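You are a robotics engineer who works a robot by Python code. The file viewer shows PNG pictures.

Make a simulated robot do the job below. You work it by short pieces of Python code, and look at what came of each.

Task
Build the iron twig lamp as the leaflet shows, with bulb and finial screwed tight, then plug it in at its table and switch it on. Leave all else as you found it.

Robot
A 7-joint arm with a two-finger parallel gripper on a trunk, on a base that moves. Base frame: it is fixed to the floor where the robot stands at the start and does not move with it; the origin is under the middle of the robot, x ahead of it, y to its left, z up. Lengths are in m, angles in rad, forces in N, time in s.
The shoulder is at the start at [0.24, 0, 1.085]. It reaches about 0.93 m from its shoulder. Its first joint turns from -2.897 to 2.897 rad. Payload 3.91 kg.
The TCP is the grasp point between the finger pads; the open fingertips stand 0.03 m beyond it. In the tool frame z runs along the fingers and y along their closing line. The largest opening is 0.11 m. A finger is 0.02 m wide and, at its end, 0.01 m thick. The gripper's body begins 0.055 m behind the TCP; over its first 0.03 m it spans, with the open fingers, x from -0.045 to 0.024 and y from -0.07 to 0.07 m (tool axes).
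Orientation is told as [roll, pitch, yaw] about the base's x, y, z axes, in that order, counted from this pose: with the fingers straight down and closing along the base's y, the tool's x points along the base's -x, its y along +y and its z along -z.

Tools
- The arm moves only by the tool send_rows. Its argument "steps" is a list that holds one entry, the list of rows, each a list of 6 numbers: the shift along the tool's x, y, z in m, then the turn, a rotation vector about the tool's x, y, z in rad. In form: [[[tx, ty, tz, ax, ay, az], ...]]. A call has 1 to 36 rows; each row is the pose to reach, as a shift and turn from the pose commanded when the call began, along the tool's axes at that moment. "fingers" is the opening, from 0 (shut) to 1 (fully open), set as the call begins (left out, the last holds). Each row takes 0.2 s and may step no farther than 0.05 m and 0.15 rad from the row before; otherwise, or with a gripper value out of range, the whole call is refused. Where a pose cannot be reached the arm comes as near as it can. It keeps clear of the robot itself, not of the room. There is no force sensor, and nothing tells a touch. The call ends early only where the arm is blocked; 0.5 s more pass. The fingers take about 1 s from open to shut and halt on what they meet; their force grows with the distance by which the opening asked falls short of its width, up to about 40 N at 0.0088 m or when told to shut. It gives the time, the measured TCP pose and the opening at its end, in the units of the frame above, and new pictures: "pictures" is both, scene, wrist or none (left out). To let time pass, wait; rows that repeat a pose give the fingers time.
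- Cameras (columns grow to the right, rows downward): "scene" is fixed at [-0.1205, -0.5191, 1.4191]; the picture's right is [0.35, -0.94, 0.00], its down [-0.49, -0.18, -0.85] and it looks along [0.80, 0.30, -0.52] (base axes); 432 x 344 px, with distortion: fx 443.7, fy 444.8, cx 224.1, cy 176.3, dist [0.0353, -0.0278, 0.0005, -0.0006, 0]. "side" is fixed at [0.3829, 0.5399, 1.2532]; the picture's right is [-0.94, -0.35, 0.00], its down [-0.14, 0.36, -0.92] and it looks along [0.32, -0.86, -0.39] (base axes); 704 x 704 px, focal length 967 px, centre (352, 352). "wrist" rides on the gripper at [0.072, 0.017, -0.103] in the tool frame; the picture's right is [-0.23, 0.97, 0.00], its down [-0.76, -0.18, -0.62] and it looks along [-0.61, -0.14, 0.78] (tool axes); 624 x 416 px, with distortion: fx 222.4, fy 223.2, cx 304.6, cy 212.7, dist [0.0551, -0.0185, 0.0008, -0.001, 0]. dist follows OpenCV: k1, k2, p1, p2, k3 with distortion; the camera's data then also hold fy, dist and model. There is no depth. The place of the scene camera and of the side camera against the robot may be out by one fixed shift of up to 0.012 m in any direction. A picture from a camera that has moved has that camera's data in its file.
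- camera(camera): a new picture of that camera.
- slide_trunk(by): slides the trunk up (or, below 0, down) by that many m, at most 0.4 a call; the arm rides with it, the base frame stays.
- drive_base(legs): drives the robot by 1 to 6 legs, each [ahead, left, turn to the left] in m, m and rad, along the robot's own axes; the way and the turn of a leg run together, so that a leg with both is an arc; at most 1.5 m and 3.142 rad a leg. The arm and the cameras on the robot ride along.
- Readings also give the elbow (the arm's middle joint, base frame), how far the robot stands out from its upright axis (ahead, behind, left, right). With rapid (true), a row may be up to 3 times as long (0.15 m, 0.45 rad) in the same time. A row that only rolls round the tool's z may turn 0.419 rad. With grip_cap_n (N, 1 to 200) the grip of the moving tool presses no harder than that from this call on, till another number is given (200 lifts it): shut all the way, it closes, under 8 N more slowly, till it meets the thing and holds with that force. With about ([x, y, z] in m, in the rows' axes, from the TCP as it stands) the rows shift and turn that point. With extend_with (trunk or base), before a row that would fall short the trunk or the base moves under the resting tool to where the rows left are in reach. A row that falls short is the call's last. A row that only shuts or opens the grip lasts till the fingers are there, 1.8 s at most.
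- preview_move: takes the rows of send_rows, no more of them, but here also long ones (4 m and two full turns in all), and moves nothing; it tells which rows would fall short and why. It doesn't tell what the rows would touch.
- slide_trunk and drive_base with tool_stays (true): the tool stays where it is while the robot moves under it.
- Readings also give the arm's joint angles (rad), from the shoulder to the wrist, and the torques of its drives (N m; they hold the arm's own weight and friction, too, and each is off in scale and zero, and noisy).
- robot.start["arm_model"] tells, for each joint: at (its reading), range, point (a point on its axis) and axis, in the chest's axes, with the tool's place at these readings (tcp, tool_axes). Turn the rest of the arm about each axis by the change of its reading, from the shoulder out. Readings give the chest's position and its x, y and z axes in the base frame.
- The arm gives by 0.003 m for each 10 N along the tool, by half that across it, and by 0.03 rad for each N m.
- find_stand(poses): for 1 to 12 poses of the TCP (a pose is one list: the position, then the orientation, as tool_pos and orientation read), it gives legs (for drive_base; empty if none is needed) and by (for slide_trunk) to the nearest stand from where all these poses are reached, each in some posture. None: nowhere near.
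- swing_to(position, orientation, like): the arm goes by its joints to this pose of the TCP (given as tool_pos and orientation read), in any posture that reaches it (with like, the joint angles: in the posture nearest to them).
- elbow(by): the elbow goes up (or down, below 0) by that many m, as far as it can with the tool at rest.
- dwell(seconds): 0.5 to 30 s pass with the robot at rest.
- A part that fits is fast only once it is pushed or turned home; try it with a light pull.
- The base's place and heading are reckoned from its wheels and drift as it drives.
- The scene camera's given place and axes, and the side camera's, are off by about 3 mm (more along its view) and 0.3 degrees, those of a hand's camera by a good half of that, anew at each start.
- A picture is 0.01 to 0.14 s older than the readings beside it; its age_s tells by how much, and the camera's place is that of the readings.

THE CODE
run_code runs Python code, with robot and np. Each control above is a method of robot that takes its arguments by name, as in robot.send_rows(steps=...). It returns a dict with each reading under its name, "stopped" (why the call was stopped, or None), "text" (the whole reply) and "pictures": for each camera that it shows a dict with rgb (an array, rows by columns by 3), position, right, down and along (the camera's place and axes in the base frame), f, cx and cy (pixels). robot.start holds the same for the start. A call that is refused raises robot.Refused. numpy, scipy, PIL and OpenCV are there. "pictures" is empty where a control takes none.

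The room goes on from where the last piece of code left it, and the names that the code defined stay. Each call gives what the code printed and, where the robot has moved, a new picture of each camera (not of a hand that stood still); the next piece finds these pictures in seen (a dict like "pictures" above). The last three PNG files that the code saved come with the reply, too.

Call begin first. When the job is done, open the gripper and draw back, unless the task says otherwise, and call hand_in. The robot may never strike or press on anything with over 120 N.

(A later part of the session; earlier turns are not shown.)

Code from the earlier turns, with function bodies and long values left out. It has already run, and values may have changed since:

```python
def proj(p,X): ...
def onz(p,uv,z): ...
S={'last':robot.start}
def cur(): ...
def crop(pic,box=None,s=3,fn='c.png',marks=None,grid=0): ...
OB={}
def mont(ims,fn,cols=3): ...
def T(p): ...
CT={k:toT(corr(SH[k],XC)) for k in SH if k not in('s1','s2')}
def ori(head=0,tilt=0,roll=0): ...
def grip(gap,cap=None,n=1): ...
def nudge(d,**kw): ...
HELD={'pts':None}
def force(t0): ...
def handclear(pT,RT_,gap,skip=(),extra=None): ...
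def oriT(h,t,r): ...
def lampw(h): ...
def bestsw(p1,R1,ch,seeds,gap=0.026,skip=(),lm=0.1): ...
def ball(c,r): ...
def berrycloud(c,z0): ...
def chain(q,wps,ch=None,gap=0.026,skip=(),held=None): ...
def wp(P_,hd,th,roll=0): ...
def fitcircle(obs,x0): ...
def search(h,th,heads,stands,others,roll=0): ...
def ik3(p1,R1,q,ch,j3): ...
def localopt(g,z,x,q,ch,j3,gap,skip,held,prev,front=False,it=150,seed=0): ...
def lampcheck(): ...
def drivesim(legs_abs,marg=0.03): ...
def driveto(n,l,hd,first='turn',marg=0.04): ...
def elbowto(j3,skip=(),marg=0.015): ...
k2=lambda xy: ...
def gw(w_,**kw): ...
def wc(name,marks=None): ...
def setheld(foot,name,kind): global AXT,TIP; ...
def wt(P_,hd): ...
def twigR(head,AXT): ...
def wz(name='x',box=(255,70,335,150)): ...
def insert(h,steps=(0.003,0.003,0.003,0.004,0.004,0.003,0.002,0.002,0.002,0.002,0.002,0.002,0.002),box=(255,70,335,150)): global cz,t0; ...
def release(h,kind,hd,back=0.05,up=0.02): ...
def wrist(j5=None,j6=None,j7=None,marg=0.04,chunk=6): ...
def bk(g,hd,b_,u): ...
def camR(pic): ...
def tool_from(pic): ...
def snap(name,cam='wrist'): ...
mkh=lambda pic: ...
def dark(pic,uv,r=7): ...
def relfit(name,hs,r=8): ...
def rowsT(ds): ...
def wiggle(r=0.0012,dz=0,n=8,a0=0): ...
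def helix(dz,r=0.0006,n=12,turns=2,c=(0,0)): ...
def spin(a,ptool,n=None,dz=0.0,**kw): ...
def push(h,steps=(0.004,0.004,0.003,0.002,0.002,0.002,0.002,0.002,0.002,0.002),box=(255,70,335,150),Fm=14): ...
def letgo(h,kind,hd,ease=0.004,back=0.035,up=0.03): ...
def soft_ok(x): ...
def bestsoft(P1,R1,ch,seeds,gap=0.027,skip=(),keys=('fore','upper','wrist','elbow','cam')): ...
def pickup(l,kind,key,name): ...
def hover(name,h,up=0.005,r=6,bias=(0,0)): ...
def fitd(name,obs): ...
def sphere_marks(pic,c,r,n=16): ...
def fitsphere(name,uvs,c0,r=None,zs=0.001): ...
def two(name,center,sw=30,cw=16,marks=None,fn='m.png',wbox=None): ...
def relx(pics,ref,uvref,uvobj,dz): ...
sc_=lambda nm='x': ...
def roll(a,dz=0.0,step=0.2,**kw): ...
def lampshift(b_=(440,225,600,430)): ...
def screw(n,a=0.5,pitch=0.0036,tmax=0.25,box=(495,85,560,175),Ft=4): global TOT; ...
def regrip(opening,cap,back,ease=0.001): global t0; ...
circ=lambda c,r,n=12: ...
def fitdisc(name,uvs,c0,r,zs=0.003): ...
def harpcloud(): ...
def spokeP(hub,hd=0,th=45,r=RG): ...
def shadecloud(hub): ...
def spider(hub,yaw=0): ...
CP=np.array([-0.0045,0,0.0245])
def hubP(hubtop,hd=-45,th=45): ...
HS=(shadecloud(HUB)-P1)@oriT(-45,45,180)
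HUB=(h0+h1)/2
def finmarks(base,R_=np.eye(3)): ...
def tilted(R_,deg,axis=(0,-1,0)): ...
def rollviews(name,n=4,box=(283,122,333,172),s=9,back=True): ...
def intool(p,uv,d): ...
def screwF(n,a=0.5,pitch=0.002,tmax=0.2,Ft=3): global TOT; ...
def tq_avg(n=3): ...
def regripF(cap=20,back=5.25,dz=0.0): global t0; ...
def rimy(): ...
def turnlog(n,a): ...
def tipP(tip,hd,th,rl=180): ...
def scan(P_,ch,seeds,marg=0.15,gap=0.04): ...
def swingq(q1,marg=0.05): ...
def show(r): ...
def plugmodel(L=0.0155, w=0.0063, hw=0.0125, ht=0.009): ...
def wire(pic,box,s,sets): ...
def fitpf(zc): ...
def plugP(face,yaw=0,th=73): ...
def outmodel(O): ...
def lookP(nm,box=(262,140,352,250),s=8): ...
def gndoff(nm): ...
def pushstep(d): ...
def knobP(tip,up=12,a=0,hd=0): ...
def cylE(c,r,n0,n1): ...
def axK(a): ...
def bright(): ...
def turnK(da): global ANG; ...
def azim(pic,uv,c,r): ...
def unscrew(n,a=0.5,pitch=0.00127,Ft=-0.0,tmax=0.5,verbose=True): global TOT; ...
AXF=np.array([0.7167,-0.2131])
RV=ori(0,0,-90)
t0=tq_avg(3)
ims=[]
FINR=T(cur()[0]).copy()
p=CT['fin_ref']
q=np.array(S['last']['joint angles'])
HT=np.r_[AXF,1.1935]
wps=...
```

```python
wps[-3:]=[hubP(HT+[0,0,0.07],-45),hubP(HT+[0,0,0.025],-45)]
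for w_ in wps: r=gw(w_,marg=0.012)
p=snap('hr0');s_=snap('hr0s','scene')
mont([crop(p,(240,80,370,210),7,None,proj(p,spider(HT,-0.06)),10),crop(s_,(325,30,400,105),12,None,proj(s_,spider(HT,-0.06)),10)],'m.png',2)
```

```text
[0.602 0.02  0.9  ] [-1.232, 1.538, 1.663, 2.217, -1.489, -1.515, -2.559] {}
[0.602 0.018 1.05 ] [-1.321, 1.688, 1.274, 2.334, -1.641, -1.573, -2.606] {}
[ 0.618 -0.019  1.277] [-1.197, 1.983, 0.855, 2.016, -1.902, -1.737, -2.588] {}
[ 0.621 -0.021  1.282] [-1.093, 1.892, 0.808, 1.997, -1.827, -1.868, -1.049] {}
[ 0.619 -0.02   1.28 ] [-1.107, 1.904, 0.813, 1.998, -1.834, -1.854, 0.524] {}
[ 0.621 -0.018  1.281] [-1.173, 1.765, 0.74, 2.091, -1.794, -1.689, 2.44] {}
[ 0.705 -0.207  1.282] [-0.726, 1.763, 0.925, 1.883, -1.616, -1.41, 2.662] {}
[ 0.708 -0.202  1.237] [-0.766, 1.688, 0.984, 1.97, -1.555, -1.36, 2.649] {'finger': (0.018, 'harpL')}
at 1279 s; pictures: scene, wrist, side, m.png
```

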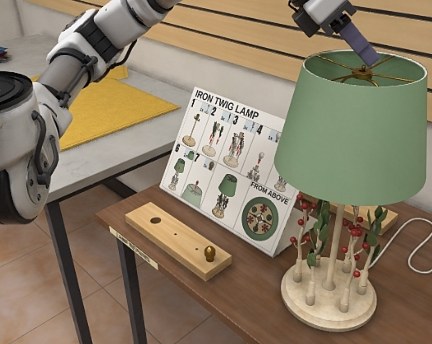

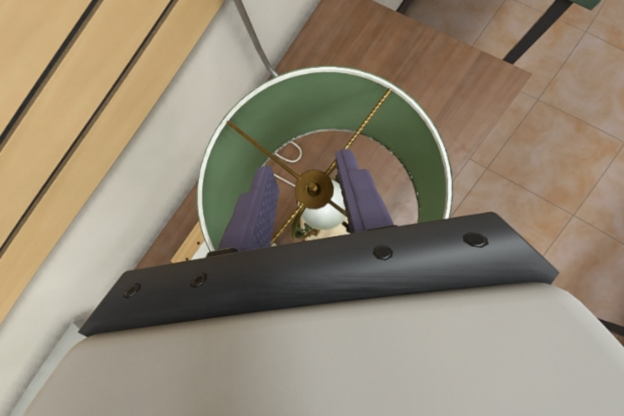

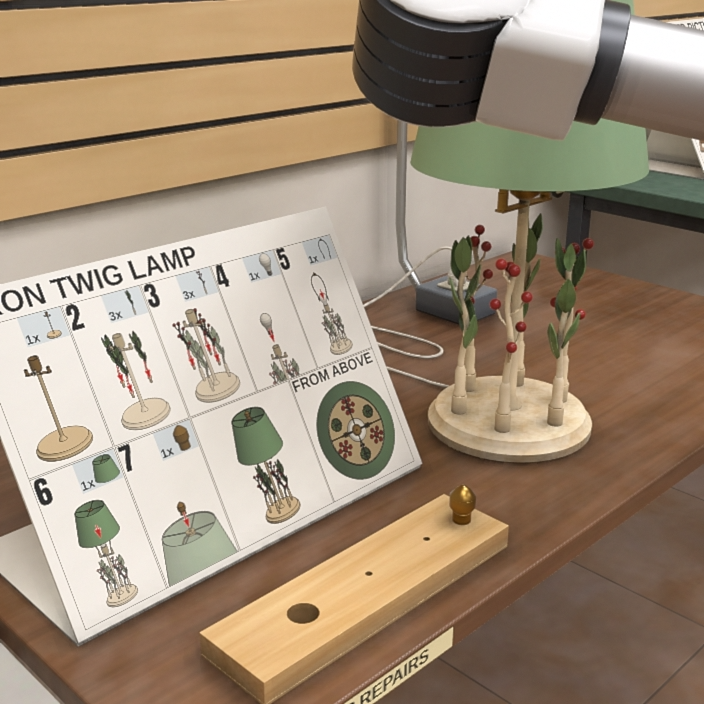

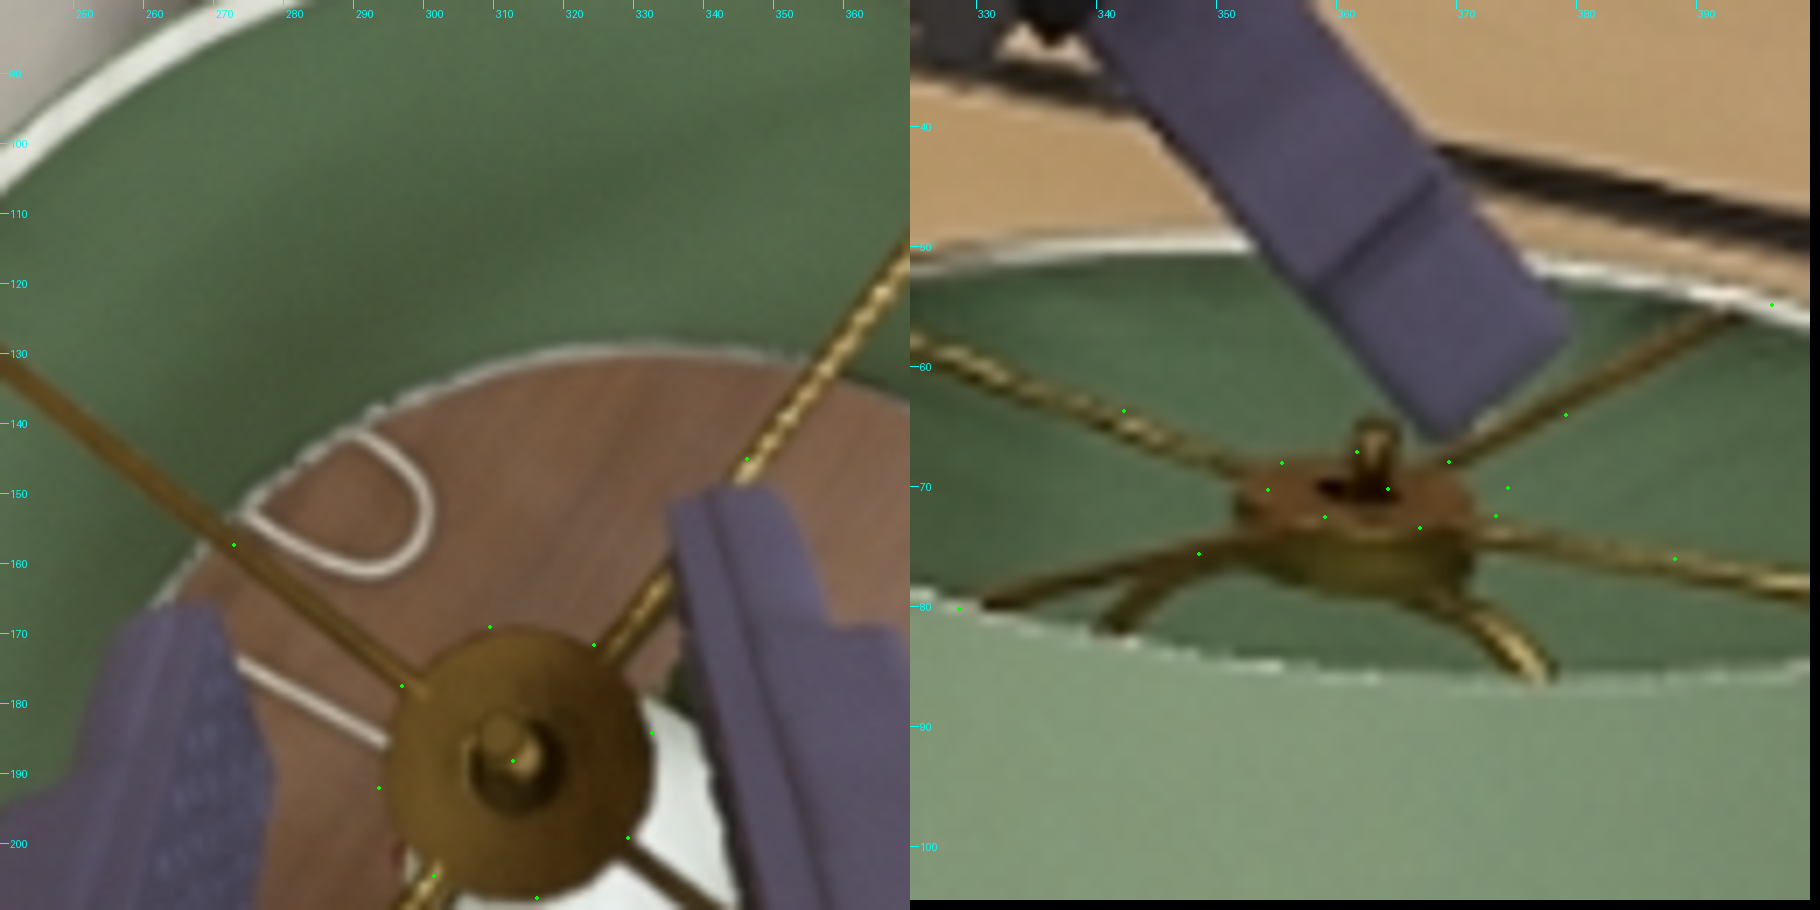

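```python
p=CT['hr0'];HC=onz(p,np.array([313.6,188.3]),1.1935);print(HC, HC-HT)
pt,Rt=p['toolT'];tgt=hubP(HC,-45)[0];d=tgt-pt;print(d)
t0=tq_avg(2)
r=nudge(d*[1,1,0]);r=nudge([0,0,d[2]+0.008],step=0.006);print(force(t0))
p=snap('hr1');pt,Rt=p['toolT']
hubT=lambda p:p['toolT'][0]+p['toolT'][1]@CP+[0,0,0.0018]
s_=snap('hr1s','scene')
mont([crop(p,(255,120,355,220),9,None,proj(p,spider(hubT(p)-[0,0,0.008],-0.06)),10),crop(s_,(325,30,400,105),12,None,None,10)],'m.png',2)
```

```text
[ 0.7162 -0.2134  1.1935] [-0.0005 -0.0003  0.    ]
[-0.0016 -0.0011 -0.0242]
(array([ 0.2, -0.4, -0.4]), array([-0.05, -0.08,  0.09]))
at 1282 s; pictures: scene, wrist, side, m.png
```

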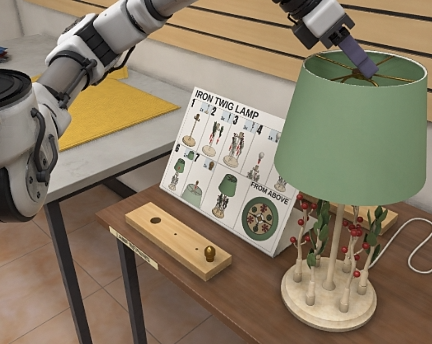

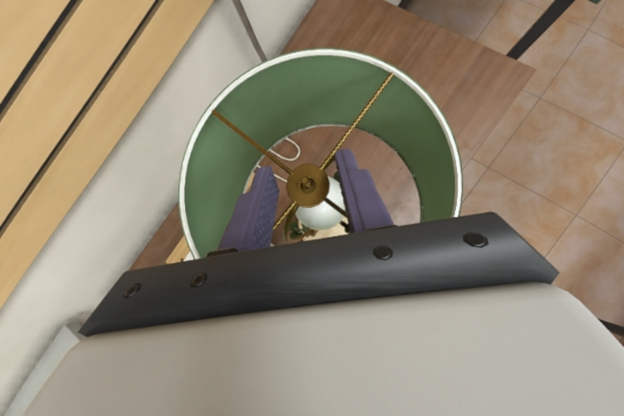

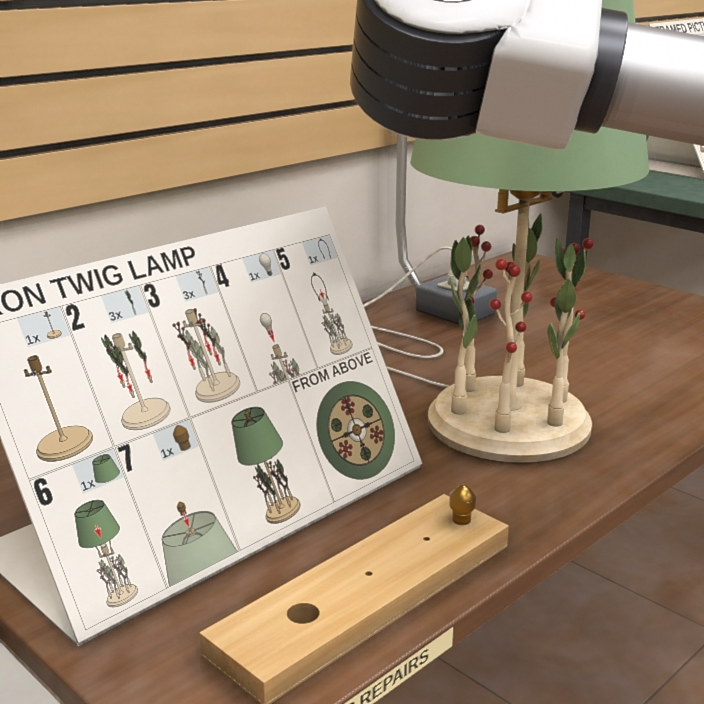

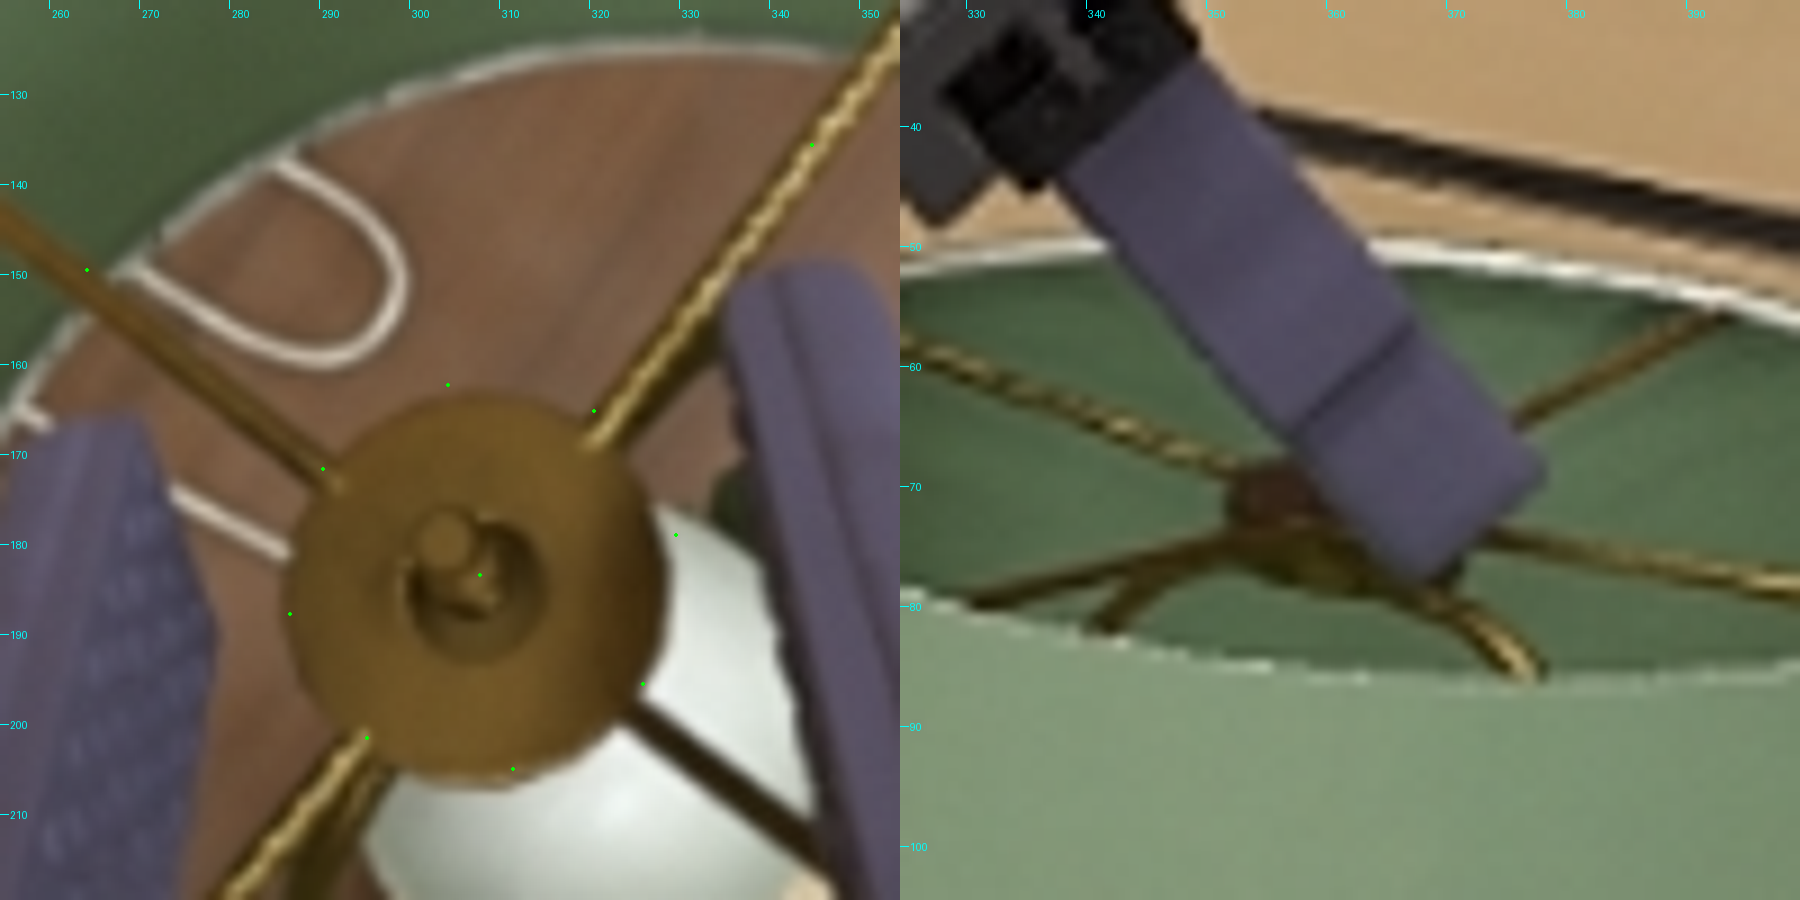

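```python
p=CT['hr1'];X=onz(p,np.array([307.5,185.3]),hubT(p)[2]-0.008);d=X-hubT(p);print(d,hubT(p))
r=nudge([d[0],d[1],-0.0075],step=0.003);print(force(t0))
p=snap('hr2');s0=snap('hr2s','scene');print(hubT(p))
i1=crop(p,(255,120,355,220),6,None,proj(p,spider(hubT(p),-0.06)),10)
i2=crop(s0,(325,40,400,115),8,None,None,10)
mont([i1,i2],'m.png',2)
```

```text
[-0.0006  0.0012 -0.008 ] [ 0.7167 -0.2131  1.2022]
(array([-0.6,  0.8,  0.7]), array([0.03, 0.1 , 0.03]))
[ 0.7154 -0.2112  1.1944]
at 1283 s; pictures: scene, wrist, side, m.png
```

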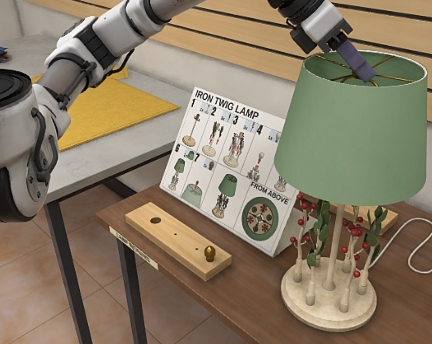

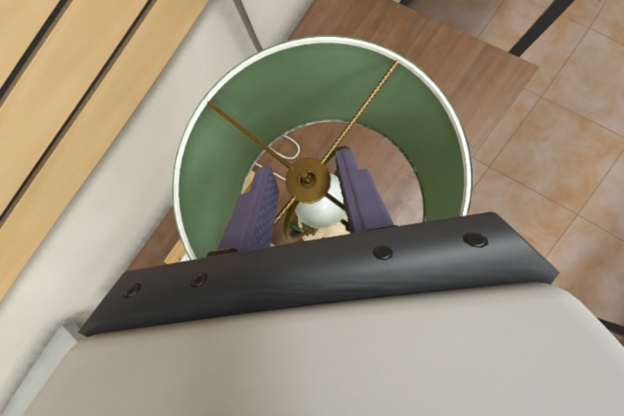

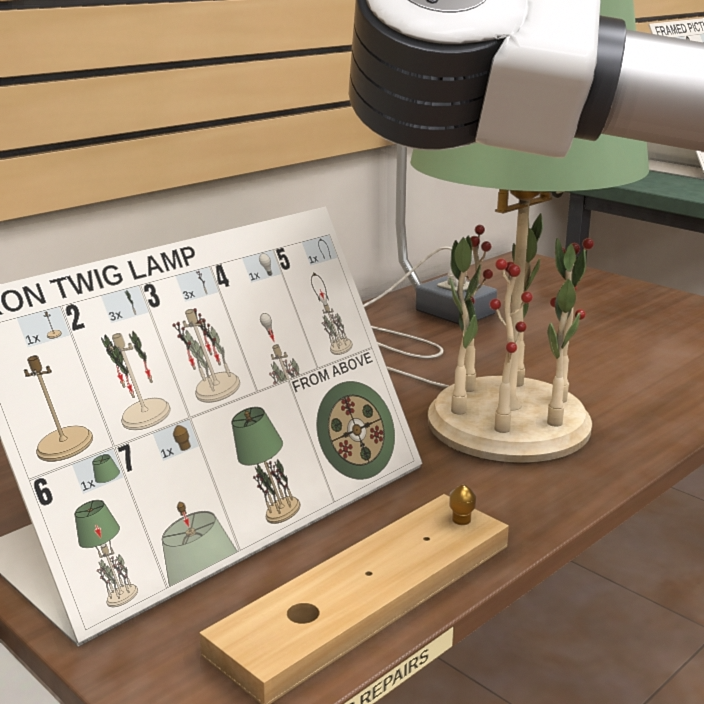

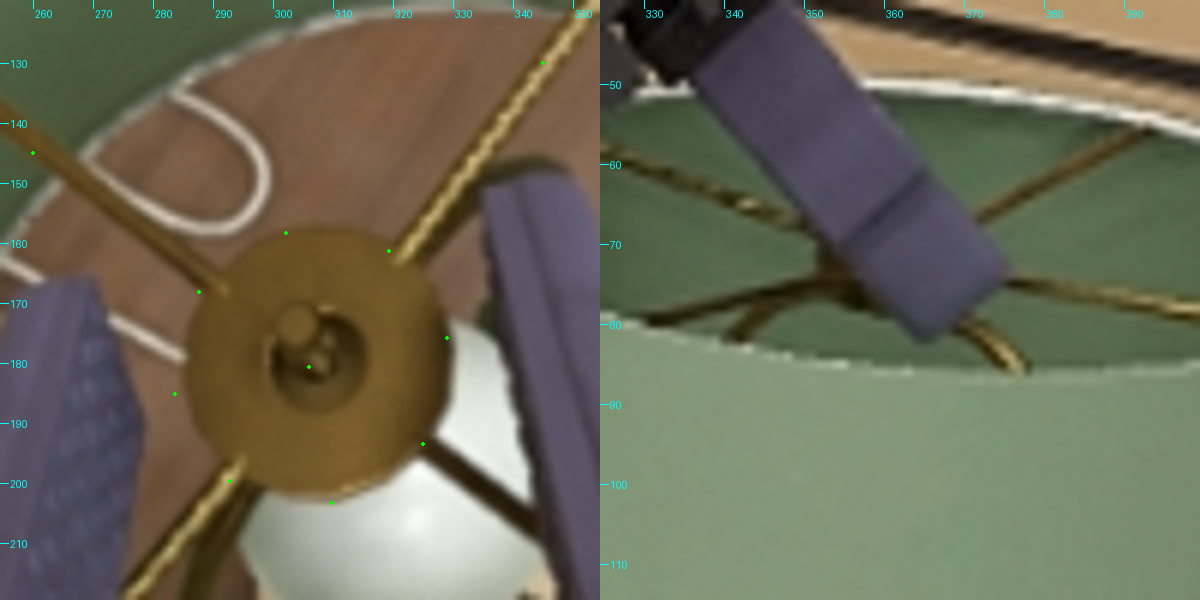

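```python
p=CT['hr2'];X=onz(p,np.array([307.6,180.2]),hubT(p)[2]);d=X-hubT(p);print(d)
r=nudge([d[0]*0.8,d[1]*0.8,0])
t0=tq_avg(2)
r=grip(0.035,cap=3.5,n=2);print(r['finger_gap']);r=grip(0,cap=3.5,n=4);print(r['finger_gap'],force(t0))
ims=[]
def look():
    p=snap('x2');s0=snap('x3','scene');snap('x','side')
    ims.append(crop(p,(165,20,485,260),1.5,None));ims.append(crop(s0,(272,30,432,210),2,None))
    print(S['last']['finger_gap'],np.round(hubT(p),4),force(t0)[0],[float(x) for x in rimy()],lampshift())
look()
for i in range(2):
    r=nudge([0,0,0.0015]);look()
mont(ims,'m.png',4)
```

```text
[-0.0007 -0.0008  0.    ]
0.0347
0.0295 (array([-0.1,  0.1,  0.3]), array([-0.01,  0.  , -0.  ]))
0.0295 [ 0.716  -0.2126  1.1948] [-0.1  0.1  0.3] [180.64, 184.3, 186.91, 187.56, 184.19] [0.1, -0.2, -0.2, 1.9]
0.0295 [ 0.7159 -0.2126  1.1948] [-0.7  0.3 -3.2] [180.64, 184.3, 186.88, 187.47, 184.18] [0.1, -0.2, -0.2, 2.0]
0.0293 [ 0.7163 -0.2108  1.1971] [ 0.1  0.6 -2.6] [179.22, 182.78, 185.2, 185.44, 182.14] [0.1, -0.2, -0.2, -3.7]
at 1288 s; pictures: scene, wrist, side, m.png
```

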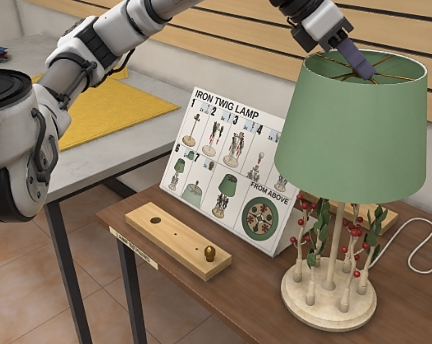

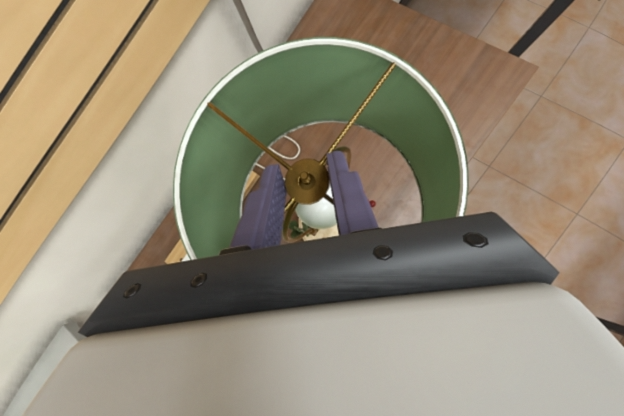

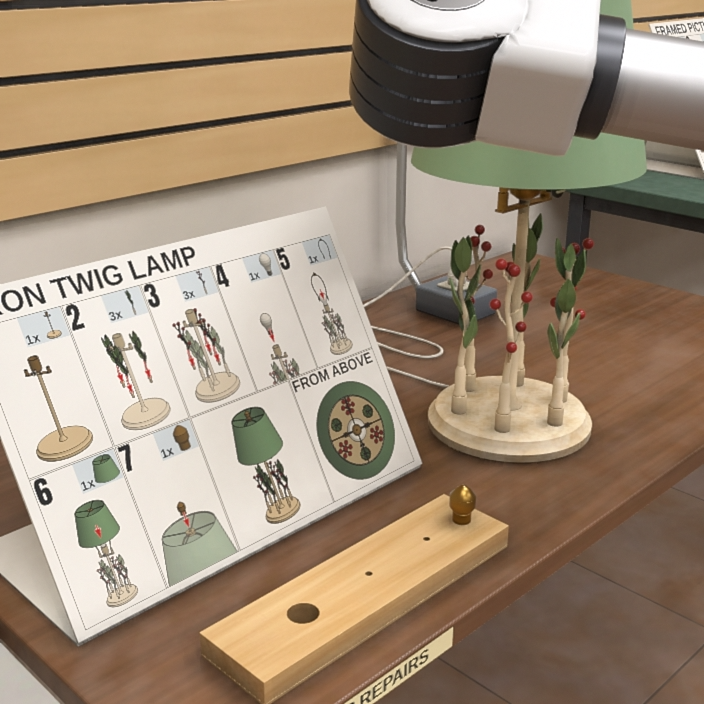

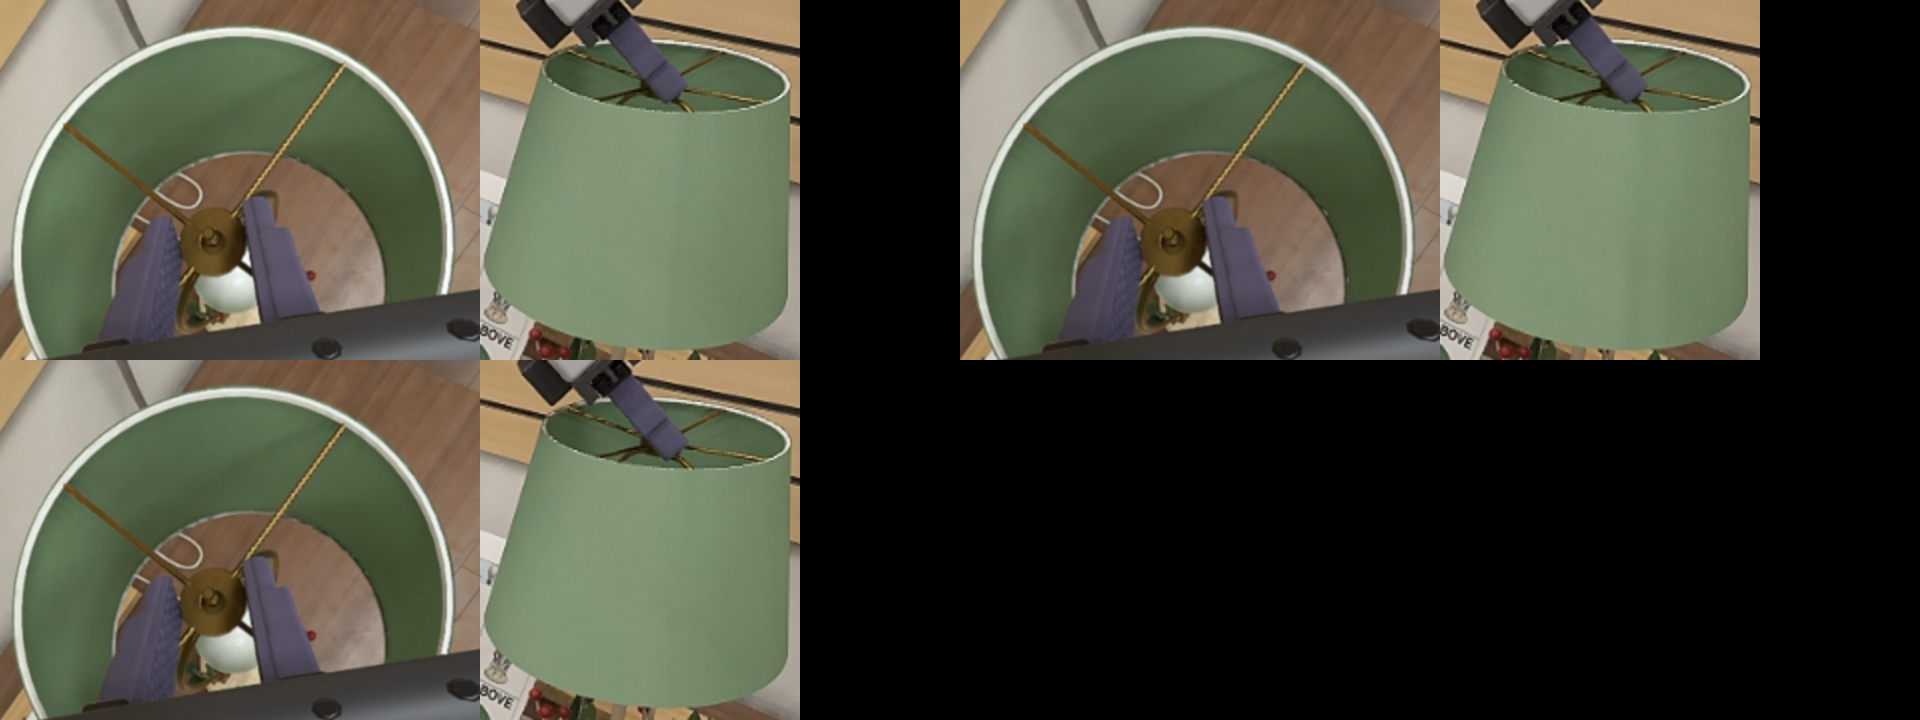

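```python
ims=[]
for dz in (0.003,0.004,0.008,0.015):
    r=nudge([0,0,dz],step=0.003);look()
mont(ims,'m.png',4)
print(HS.shape,HS.min(0),HS.max(0))
```

```text
0.0295 [ 0.7148 -0.2122  1.2002] [-0.4  0.6 -3. ] [175.63, 179.25, 181.89, 182.97, 179.33] [0.1, -0.2, -0.2, -4.2]
0.0295 [ 0.716  -0.2126  1.2041] [-0.4  0.7 -2.6] [171.95, 175.6, 177.98, 178.64, 175.59] [0.1, -0.2, -0.2, -5.3]
0.0295 [ 0.7161 -0.2112  1.2127] [-0.6  0.6 -2.6] [164.17, 167.66, 170.04, 170.77, 167.78] [0.1, -0.2, -0.2, -4.2]
Traceback (most recent call last):
  File "code331", line 3, in <module>
    r=nudge([0,0,dz],step=0.003);look()
                                 ~~~~^^
  File "code330", line 9, in look
    print(S['last']['finger_gap'],np.round(hubT(p),4),force(t0)[0],[float(x) for x in rimy()],lampshift())
                                                                                      ~~~~^^
  File "code246", line 6, in rimy
    d=np.abs(np.diff(im[150:200,x-3:x+4].mean(1),axis=0)).sum(1);k=np.argmax(d);w=d[k-1:k+2];out.append(round(150+k+float((w*[-1,0,1]).sum()/w.sum()),2))
                                                                                                                           ~^~~~~~~~~
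ValueError: operands could not be broadcast together with shapes (0,) (3,)
at 1292 s; pictures: scene, wrist, side
```

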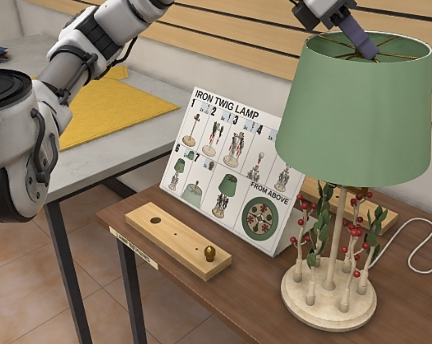

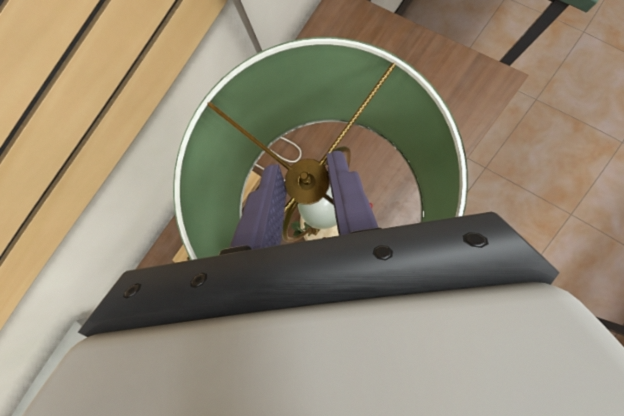

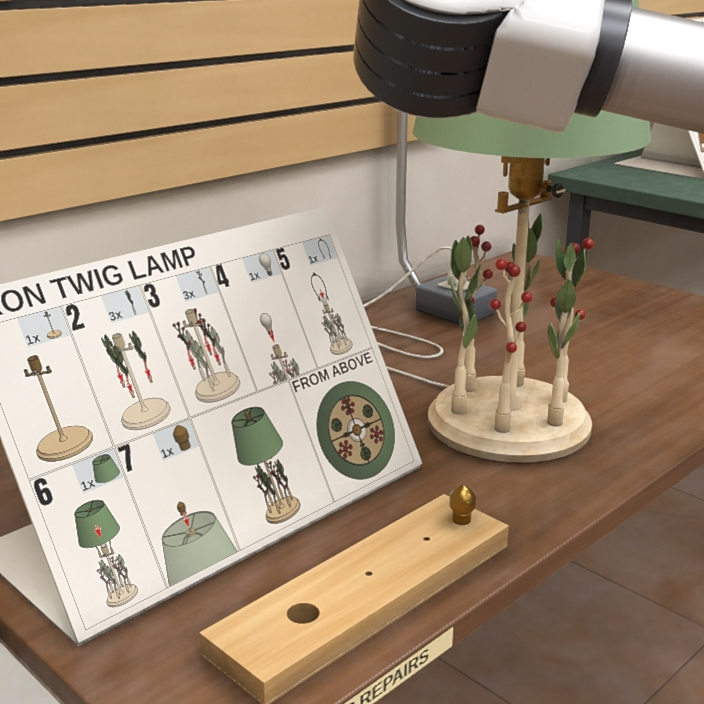

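```python
a=snap('lift_s','side');b=snap('lift_c','scene');c=snap('lift_w')
mont([crop(a,(470,130,590,230),7,None,None,10),crop(CT['now_side'],(470,130,590,230),7,None,None,10)],'a.png',2)
mont([crop(c,(255,120,375,250),7,None,None,10),crop(CT['hr2'],(255,120,375,250),7,None,None,10)],'b.png',2)
print(hubT(c))
```

```text
[ 0.7156 -0.2121  1.2272]
at 1292 s; pictures: a.png, b.png
```

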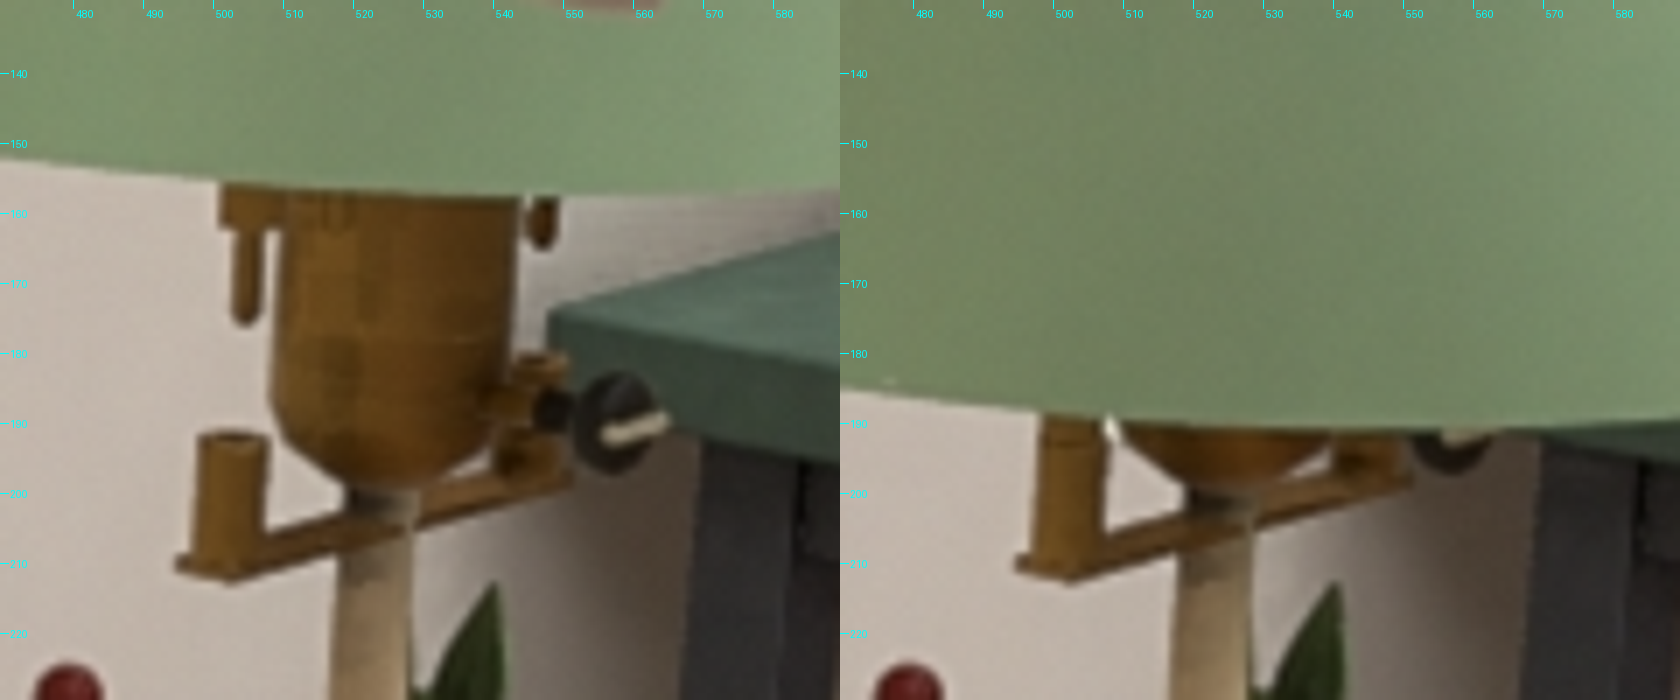

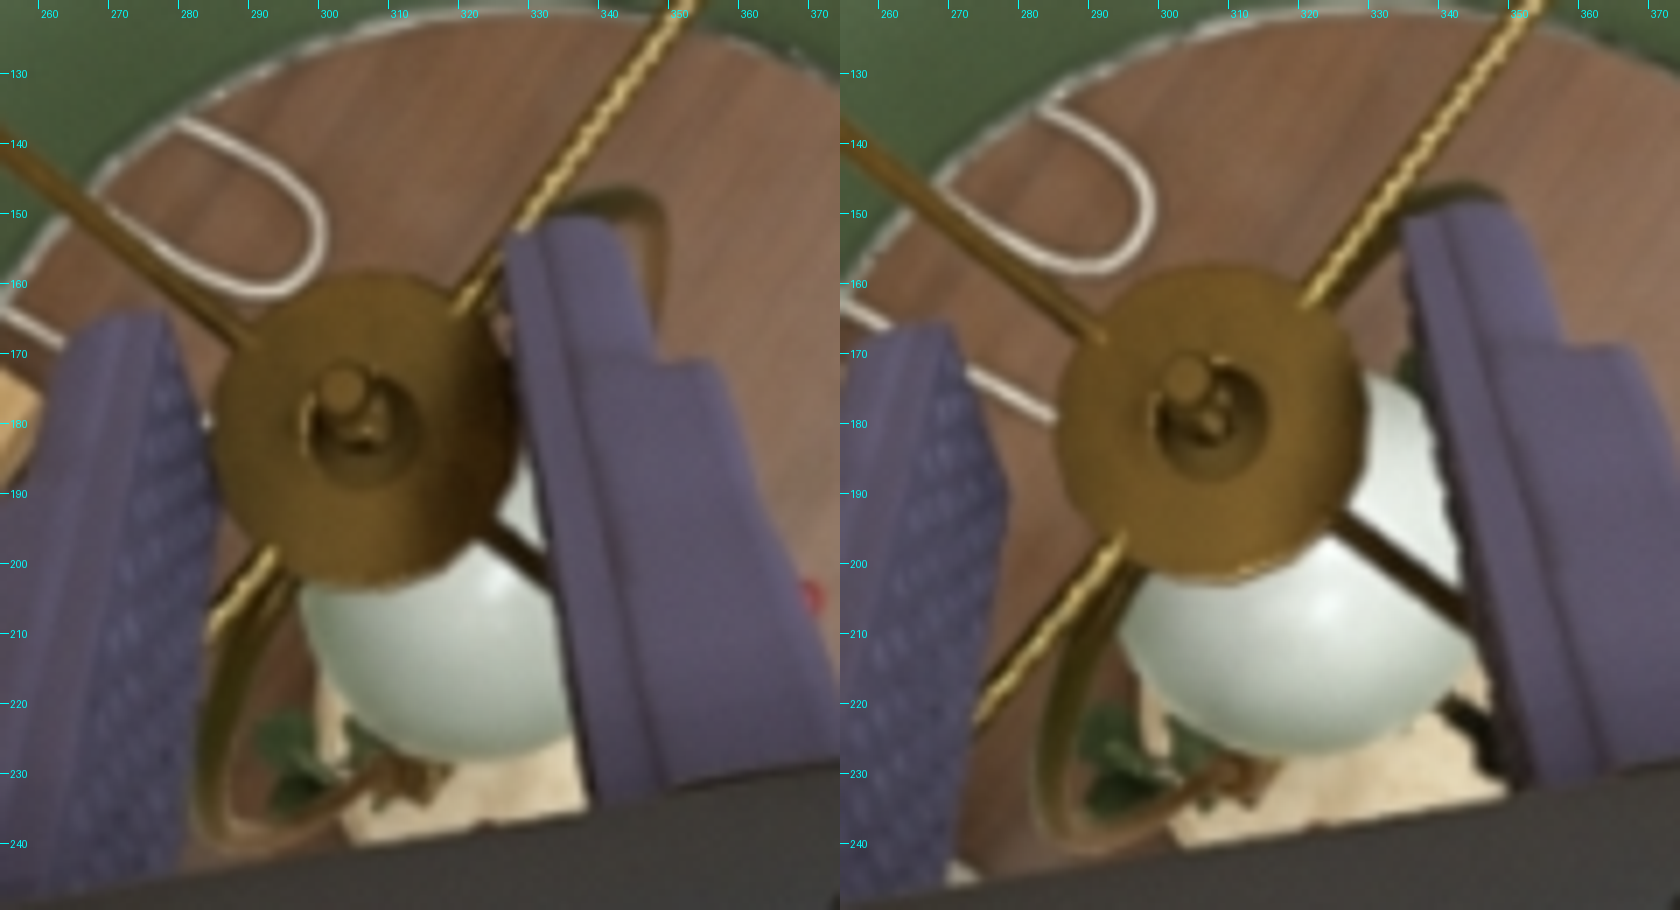

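```python
ims=[]
def lookH():
    a=snap('x','side');p=snap('x2');ims.append(crop(a,(488,150,568,220),6,None,None,10));print(S['last']['finger_gap'],np.round(hubT(p),4),force(t0)[0],lampshift()[:2])
for dz in (0.008,0.005,0.002):
    r=nudge([0,0,-dz],step=0.003);lookH()
mont(ims,'m.png',3)
```

```text
0.0295 [ 0.7154 -0.2125  1.2182] [-1.4  0.5 -1.6] [0.1, -0.2]
0.0295 [ 0.7167 -0.2113  1.2133] [-0.2  0.2 -2.8] [0.1, -0.2]
0.0295 [ 0.7145 -0.2117  1.2133] [ 0.2 -0.8 -2. ] [0.1, -0.2]
at 1295 s; pictures: scene, wrist, side, m.png
```

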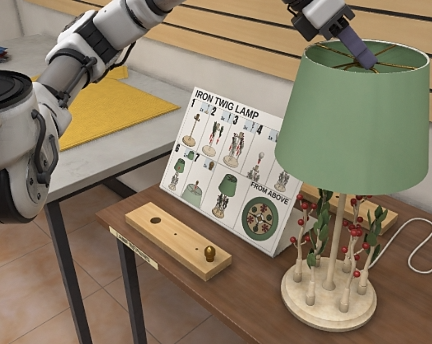

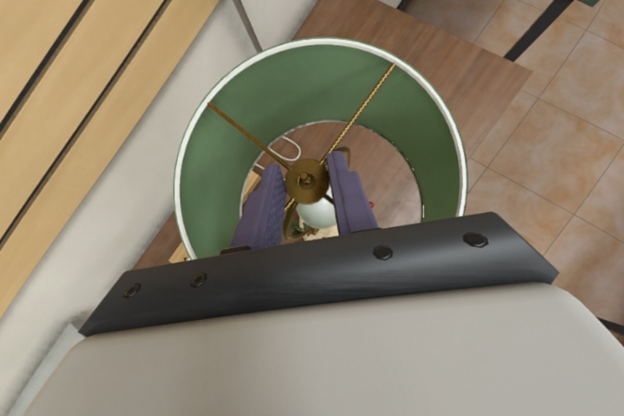

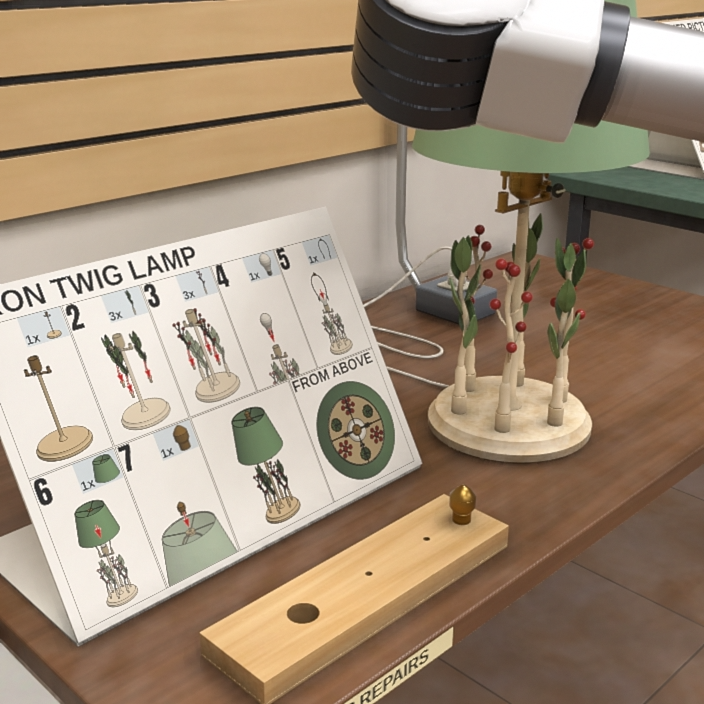

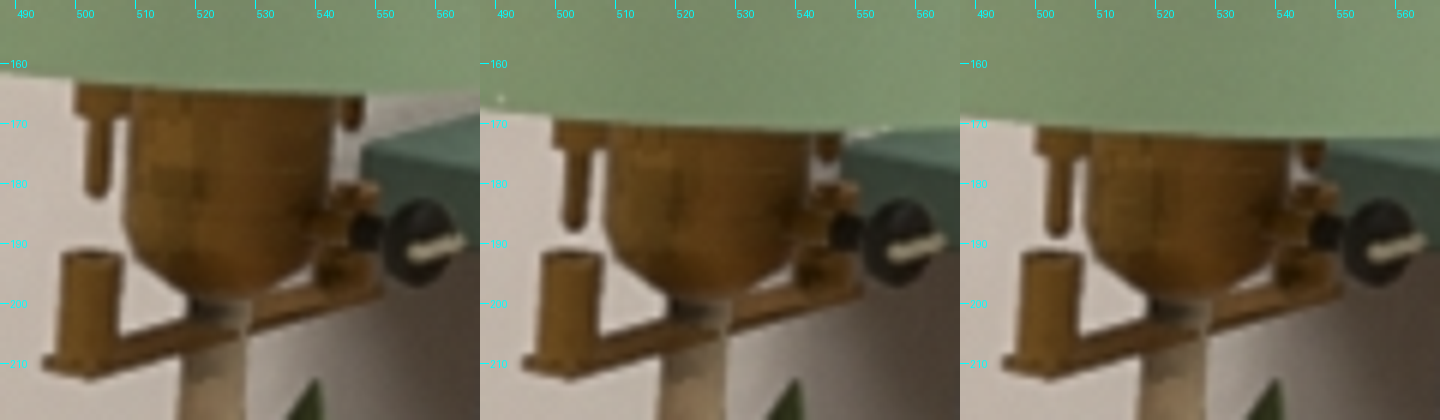

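```python
ims=[]
nudge([0.0003,0,0])
for i in range(6):
    r=nudge([0,0,-0.0015]);lookH()
    if force(t0)[0][2]>2.0: break
mont(ims,'m.png',3)
```

```text
0.0295 [ 0.715  -0.2112  1.2112] [-0.3 -0.  -1.8] [0.1, -0.2]
0.0295 [ 0.7156 -0.2125  1.211 ] [-0.4 -0.5 -1.8] [0.1, -0.2]
0.0295 [ 0.7162 -0.2114  1.2097] [-1.1  0.9 -2.1] [0.1, -0.2]
0.0295 [ 0.7156 -0.2121  1.2076] [-0.9  1.2 -1.8] [0.1, -0.2]
0.0295 [ 0.7139 -0.2121  1.2047] [-0.4 -0.3 -2. ] [0.1, -0.2]
0.0295 [ 0.716  -0.2108  1.2042] [-0.3 -0.4 -1.7] [0.1, -0.2]
at 1298 s; pictures: scene, wrist, side, m.png
```

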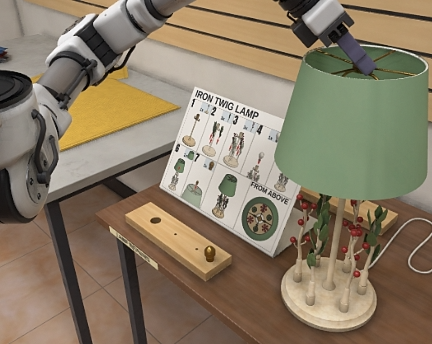

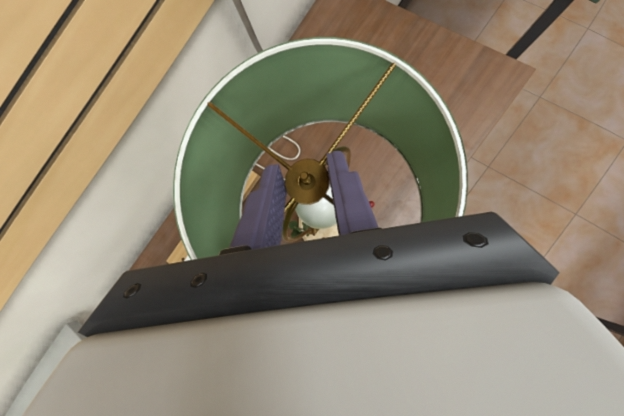

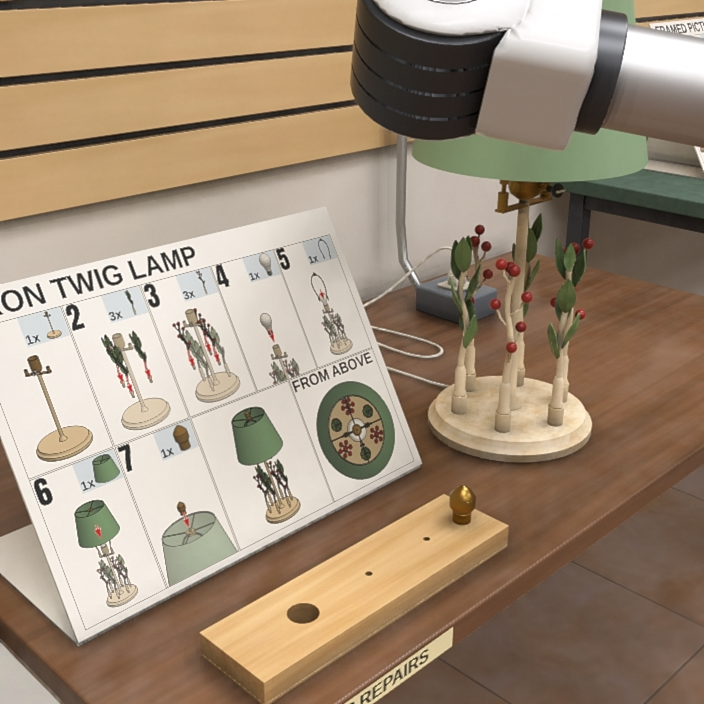

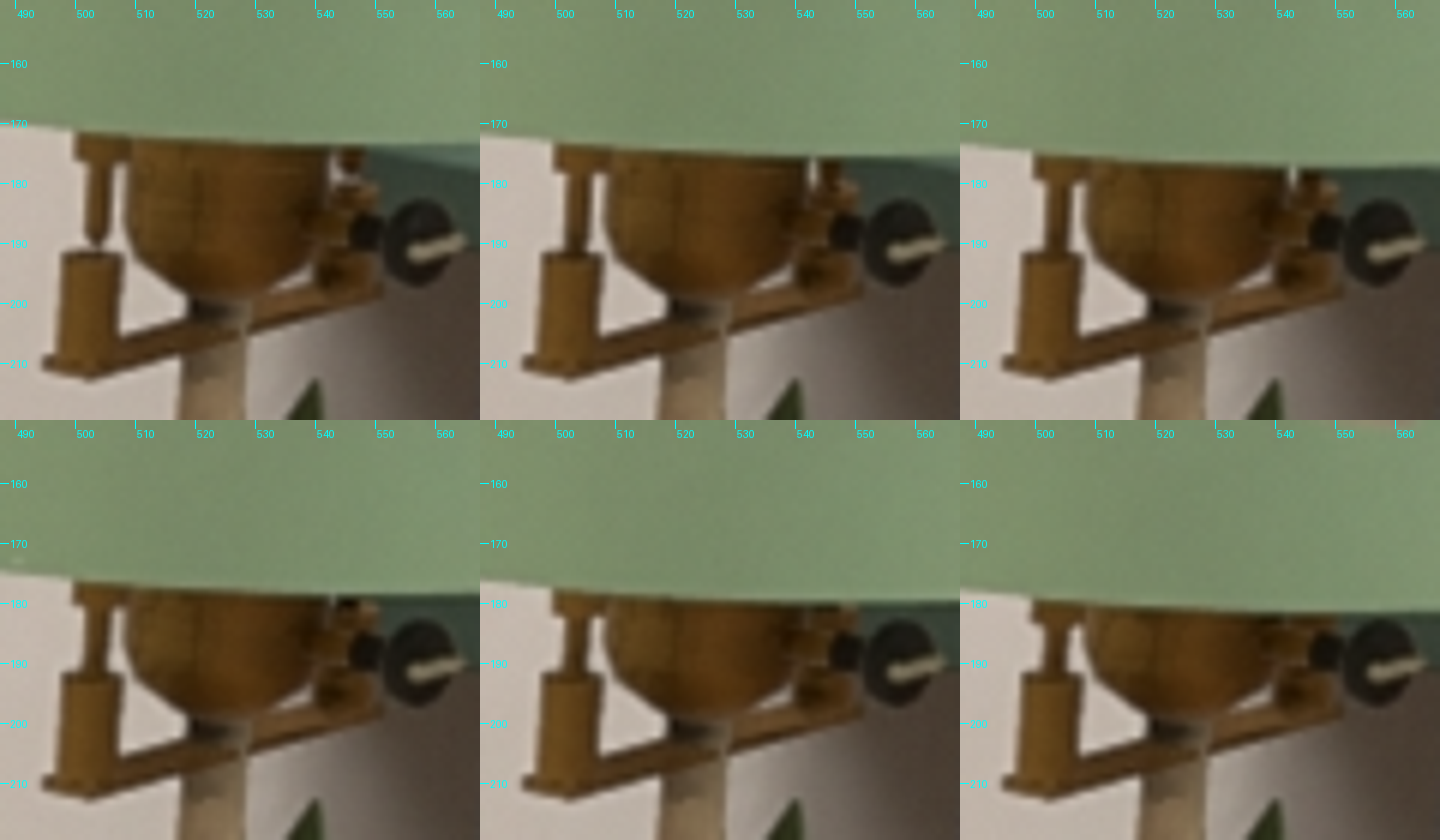

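```python
ims=[]
for i in range(12):
    r=nudge([0,0,-0.001]);lookH()
    if force(t0)[0][2]>3.0: break
mont(ims,'m.png',4)
```

```text
0.0295 [ 0.7156 -0.2126  1.2029] [-1.4  0.9 -2. ] [0.1, -0.2]
0.0295 [ 0.7156 -0.2118  1.2013] [ 0.2 -0.2 -2.2] [0.1, -0.2]
0.0295 [ 0.715  -0.2117  1.2008] [-0.7  0.7 -1.9] [0.1, -0.2]
0.0295 [ 0.7167 -0.2118  1.1993] [-0.7  0.9 -2.9] [0.1, -0.2]
0.0295 [ 0.7168 -0.212   1.1993] [-0.1  0.2 -2.3] [0.1, -0.2]
0.0295 [ 0.7152 -0.2112  1.1982] [ 0.5 -0.6 -1.9] [0.1, -0.2]
0.0295 [ 0.7155 -0.2111  1.1977] [-0.6  1.  -1.8] [0.1, -0.2]
0.0295 [ 0.7154 -0.2119  1.1964] [-0.  -0.5 -1.8] [0.1, -0.2]
0.0295 [ 0.7158 -0.2127  1.1952] [ 0.5 -0.5 -0.9] [0.1, -0.2]
0.0295 [ 0.7155 -0.2116  1.1962] [ 0.8 -0.3  2.8] [0.1, -0.2]
0.0295 [ 0.7155 -0.2121  1.1953] [ 1.  -1.   5.3] [0.1, -0.2]
at 1304 s; pictures: scene, wrist, side, m.png
```

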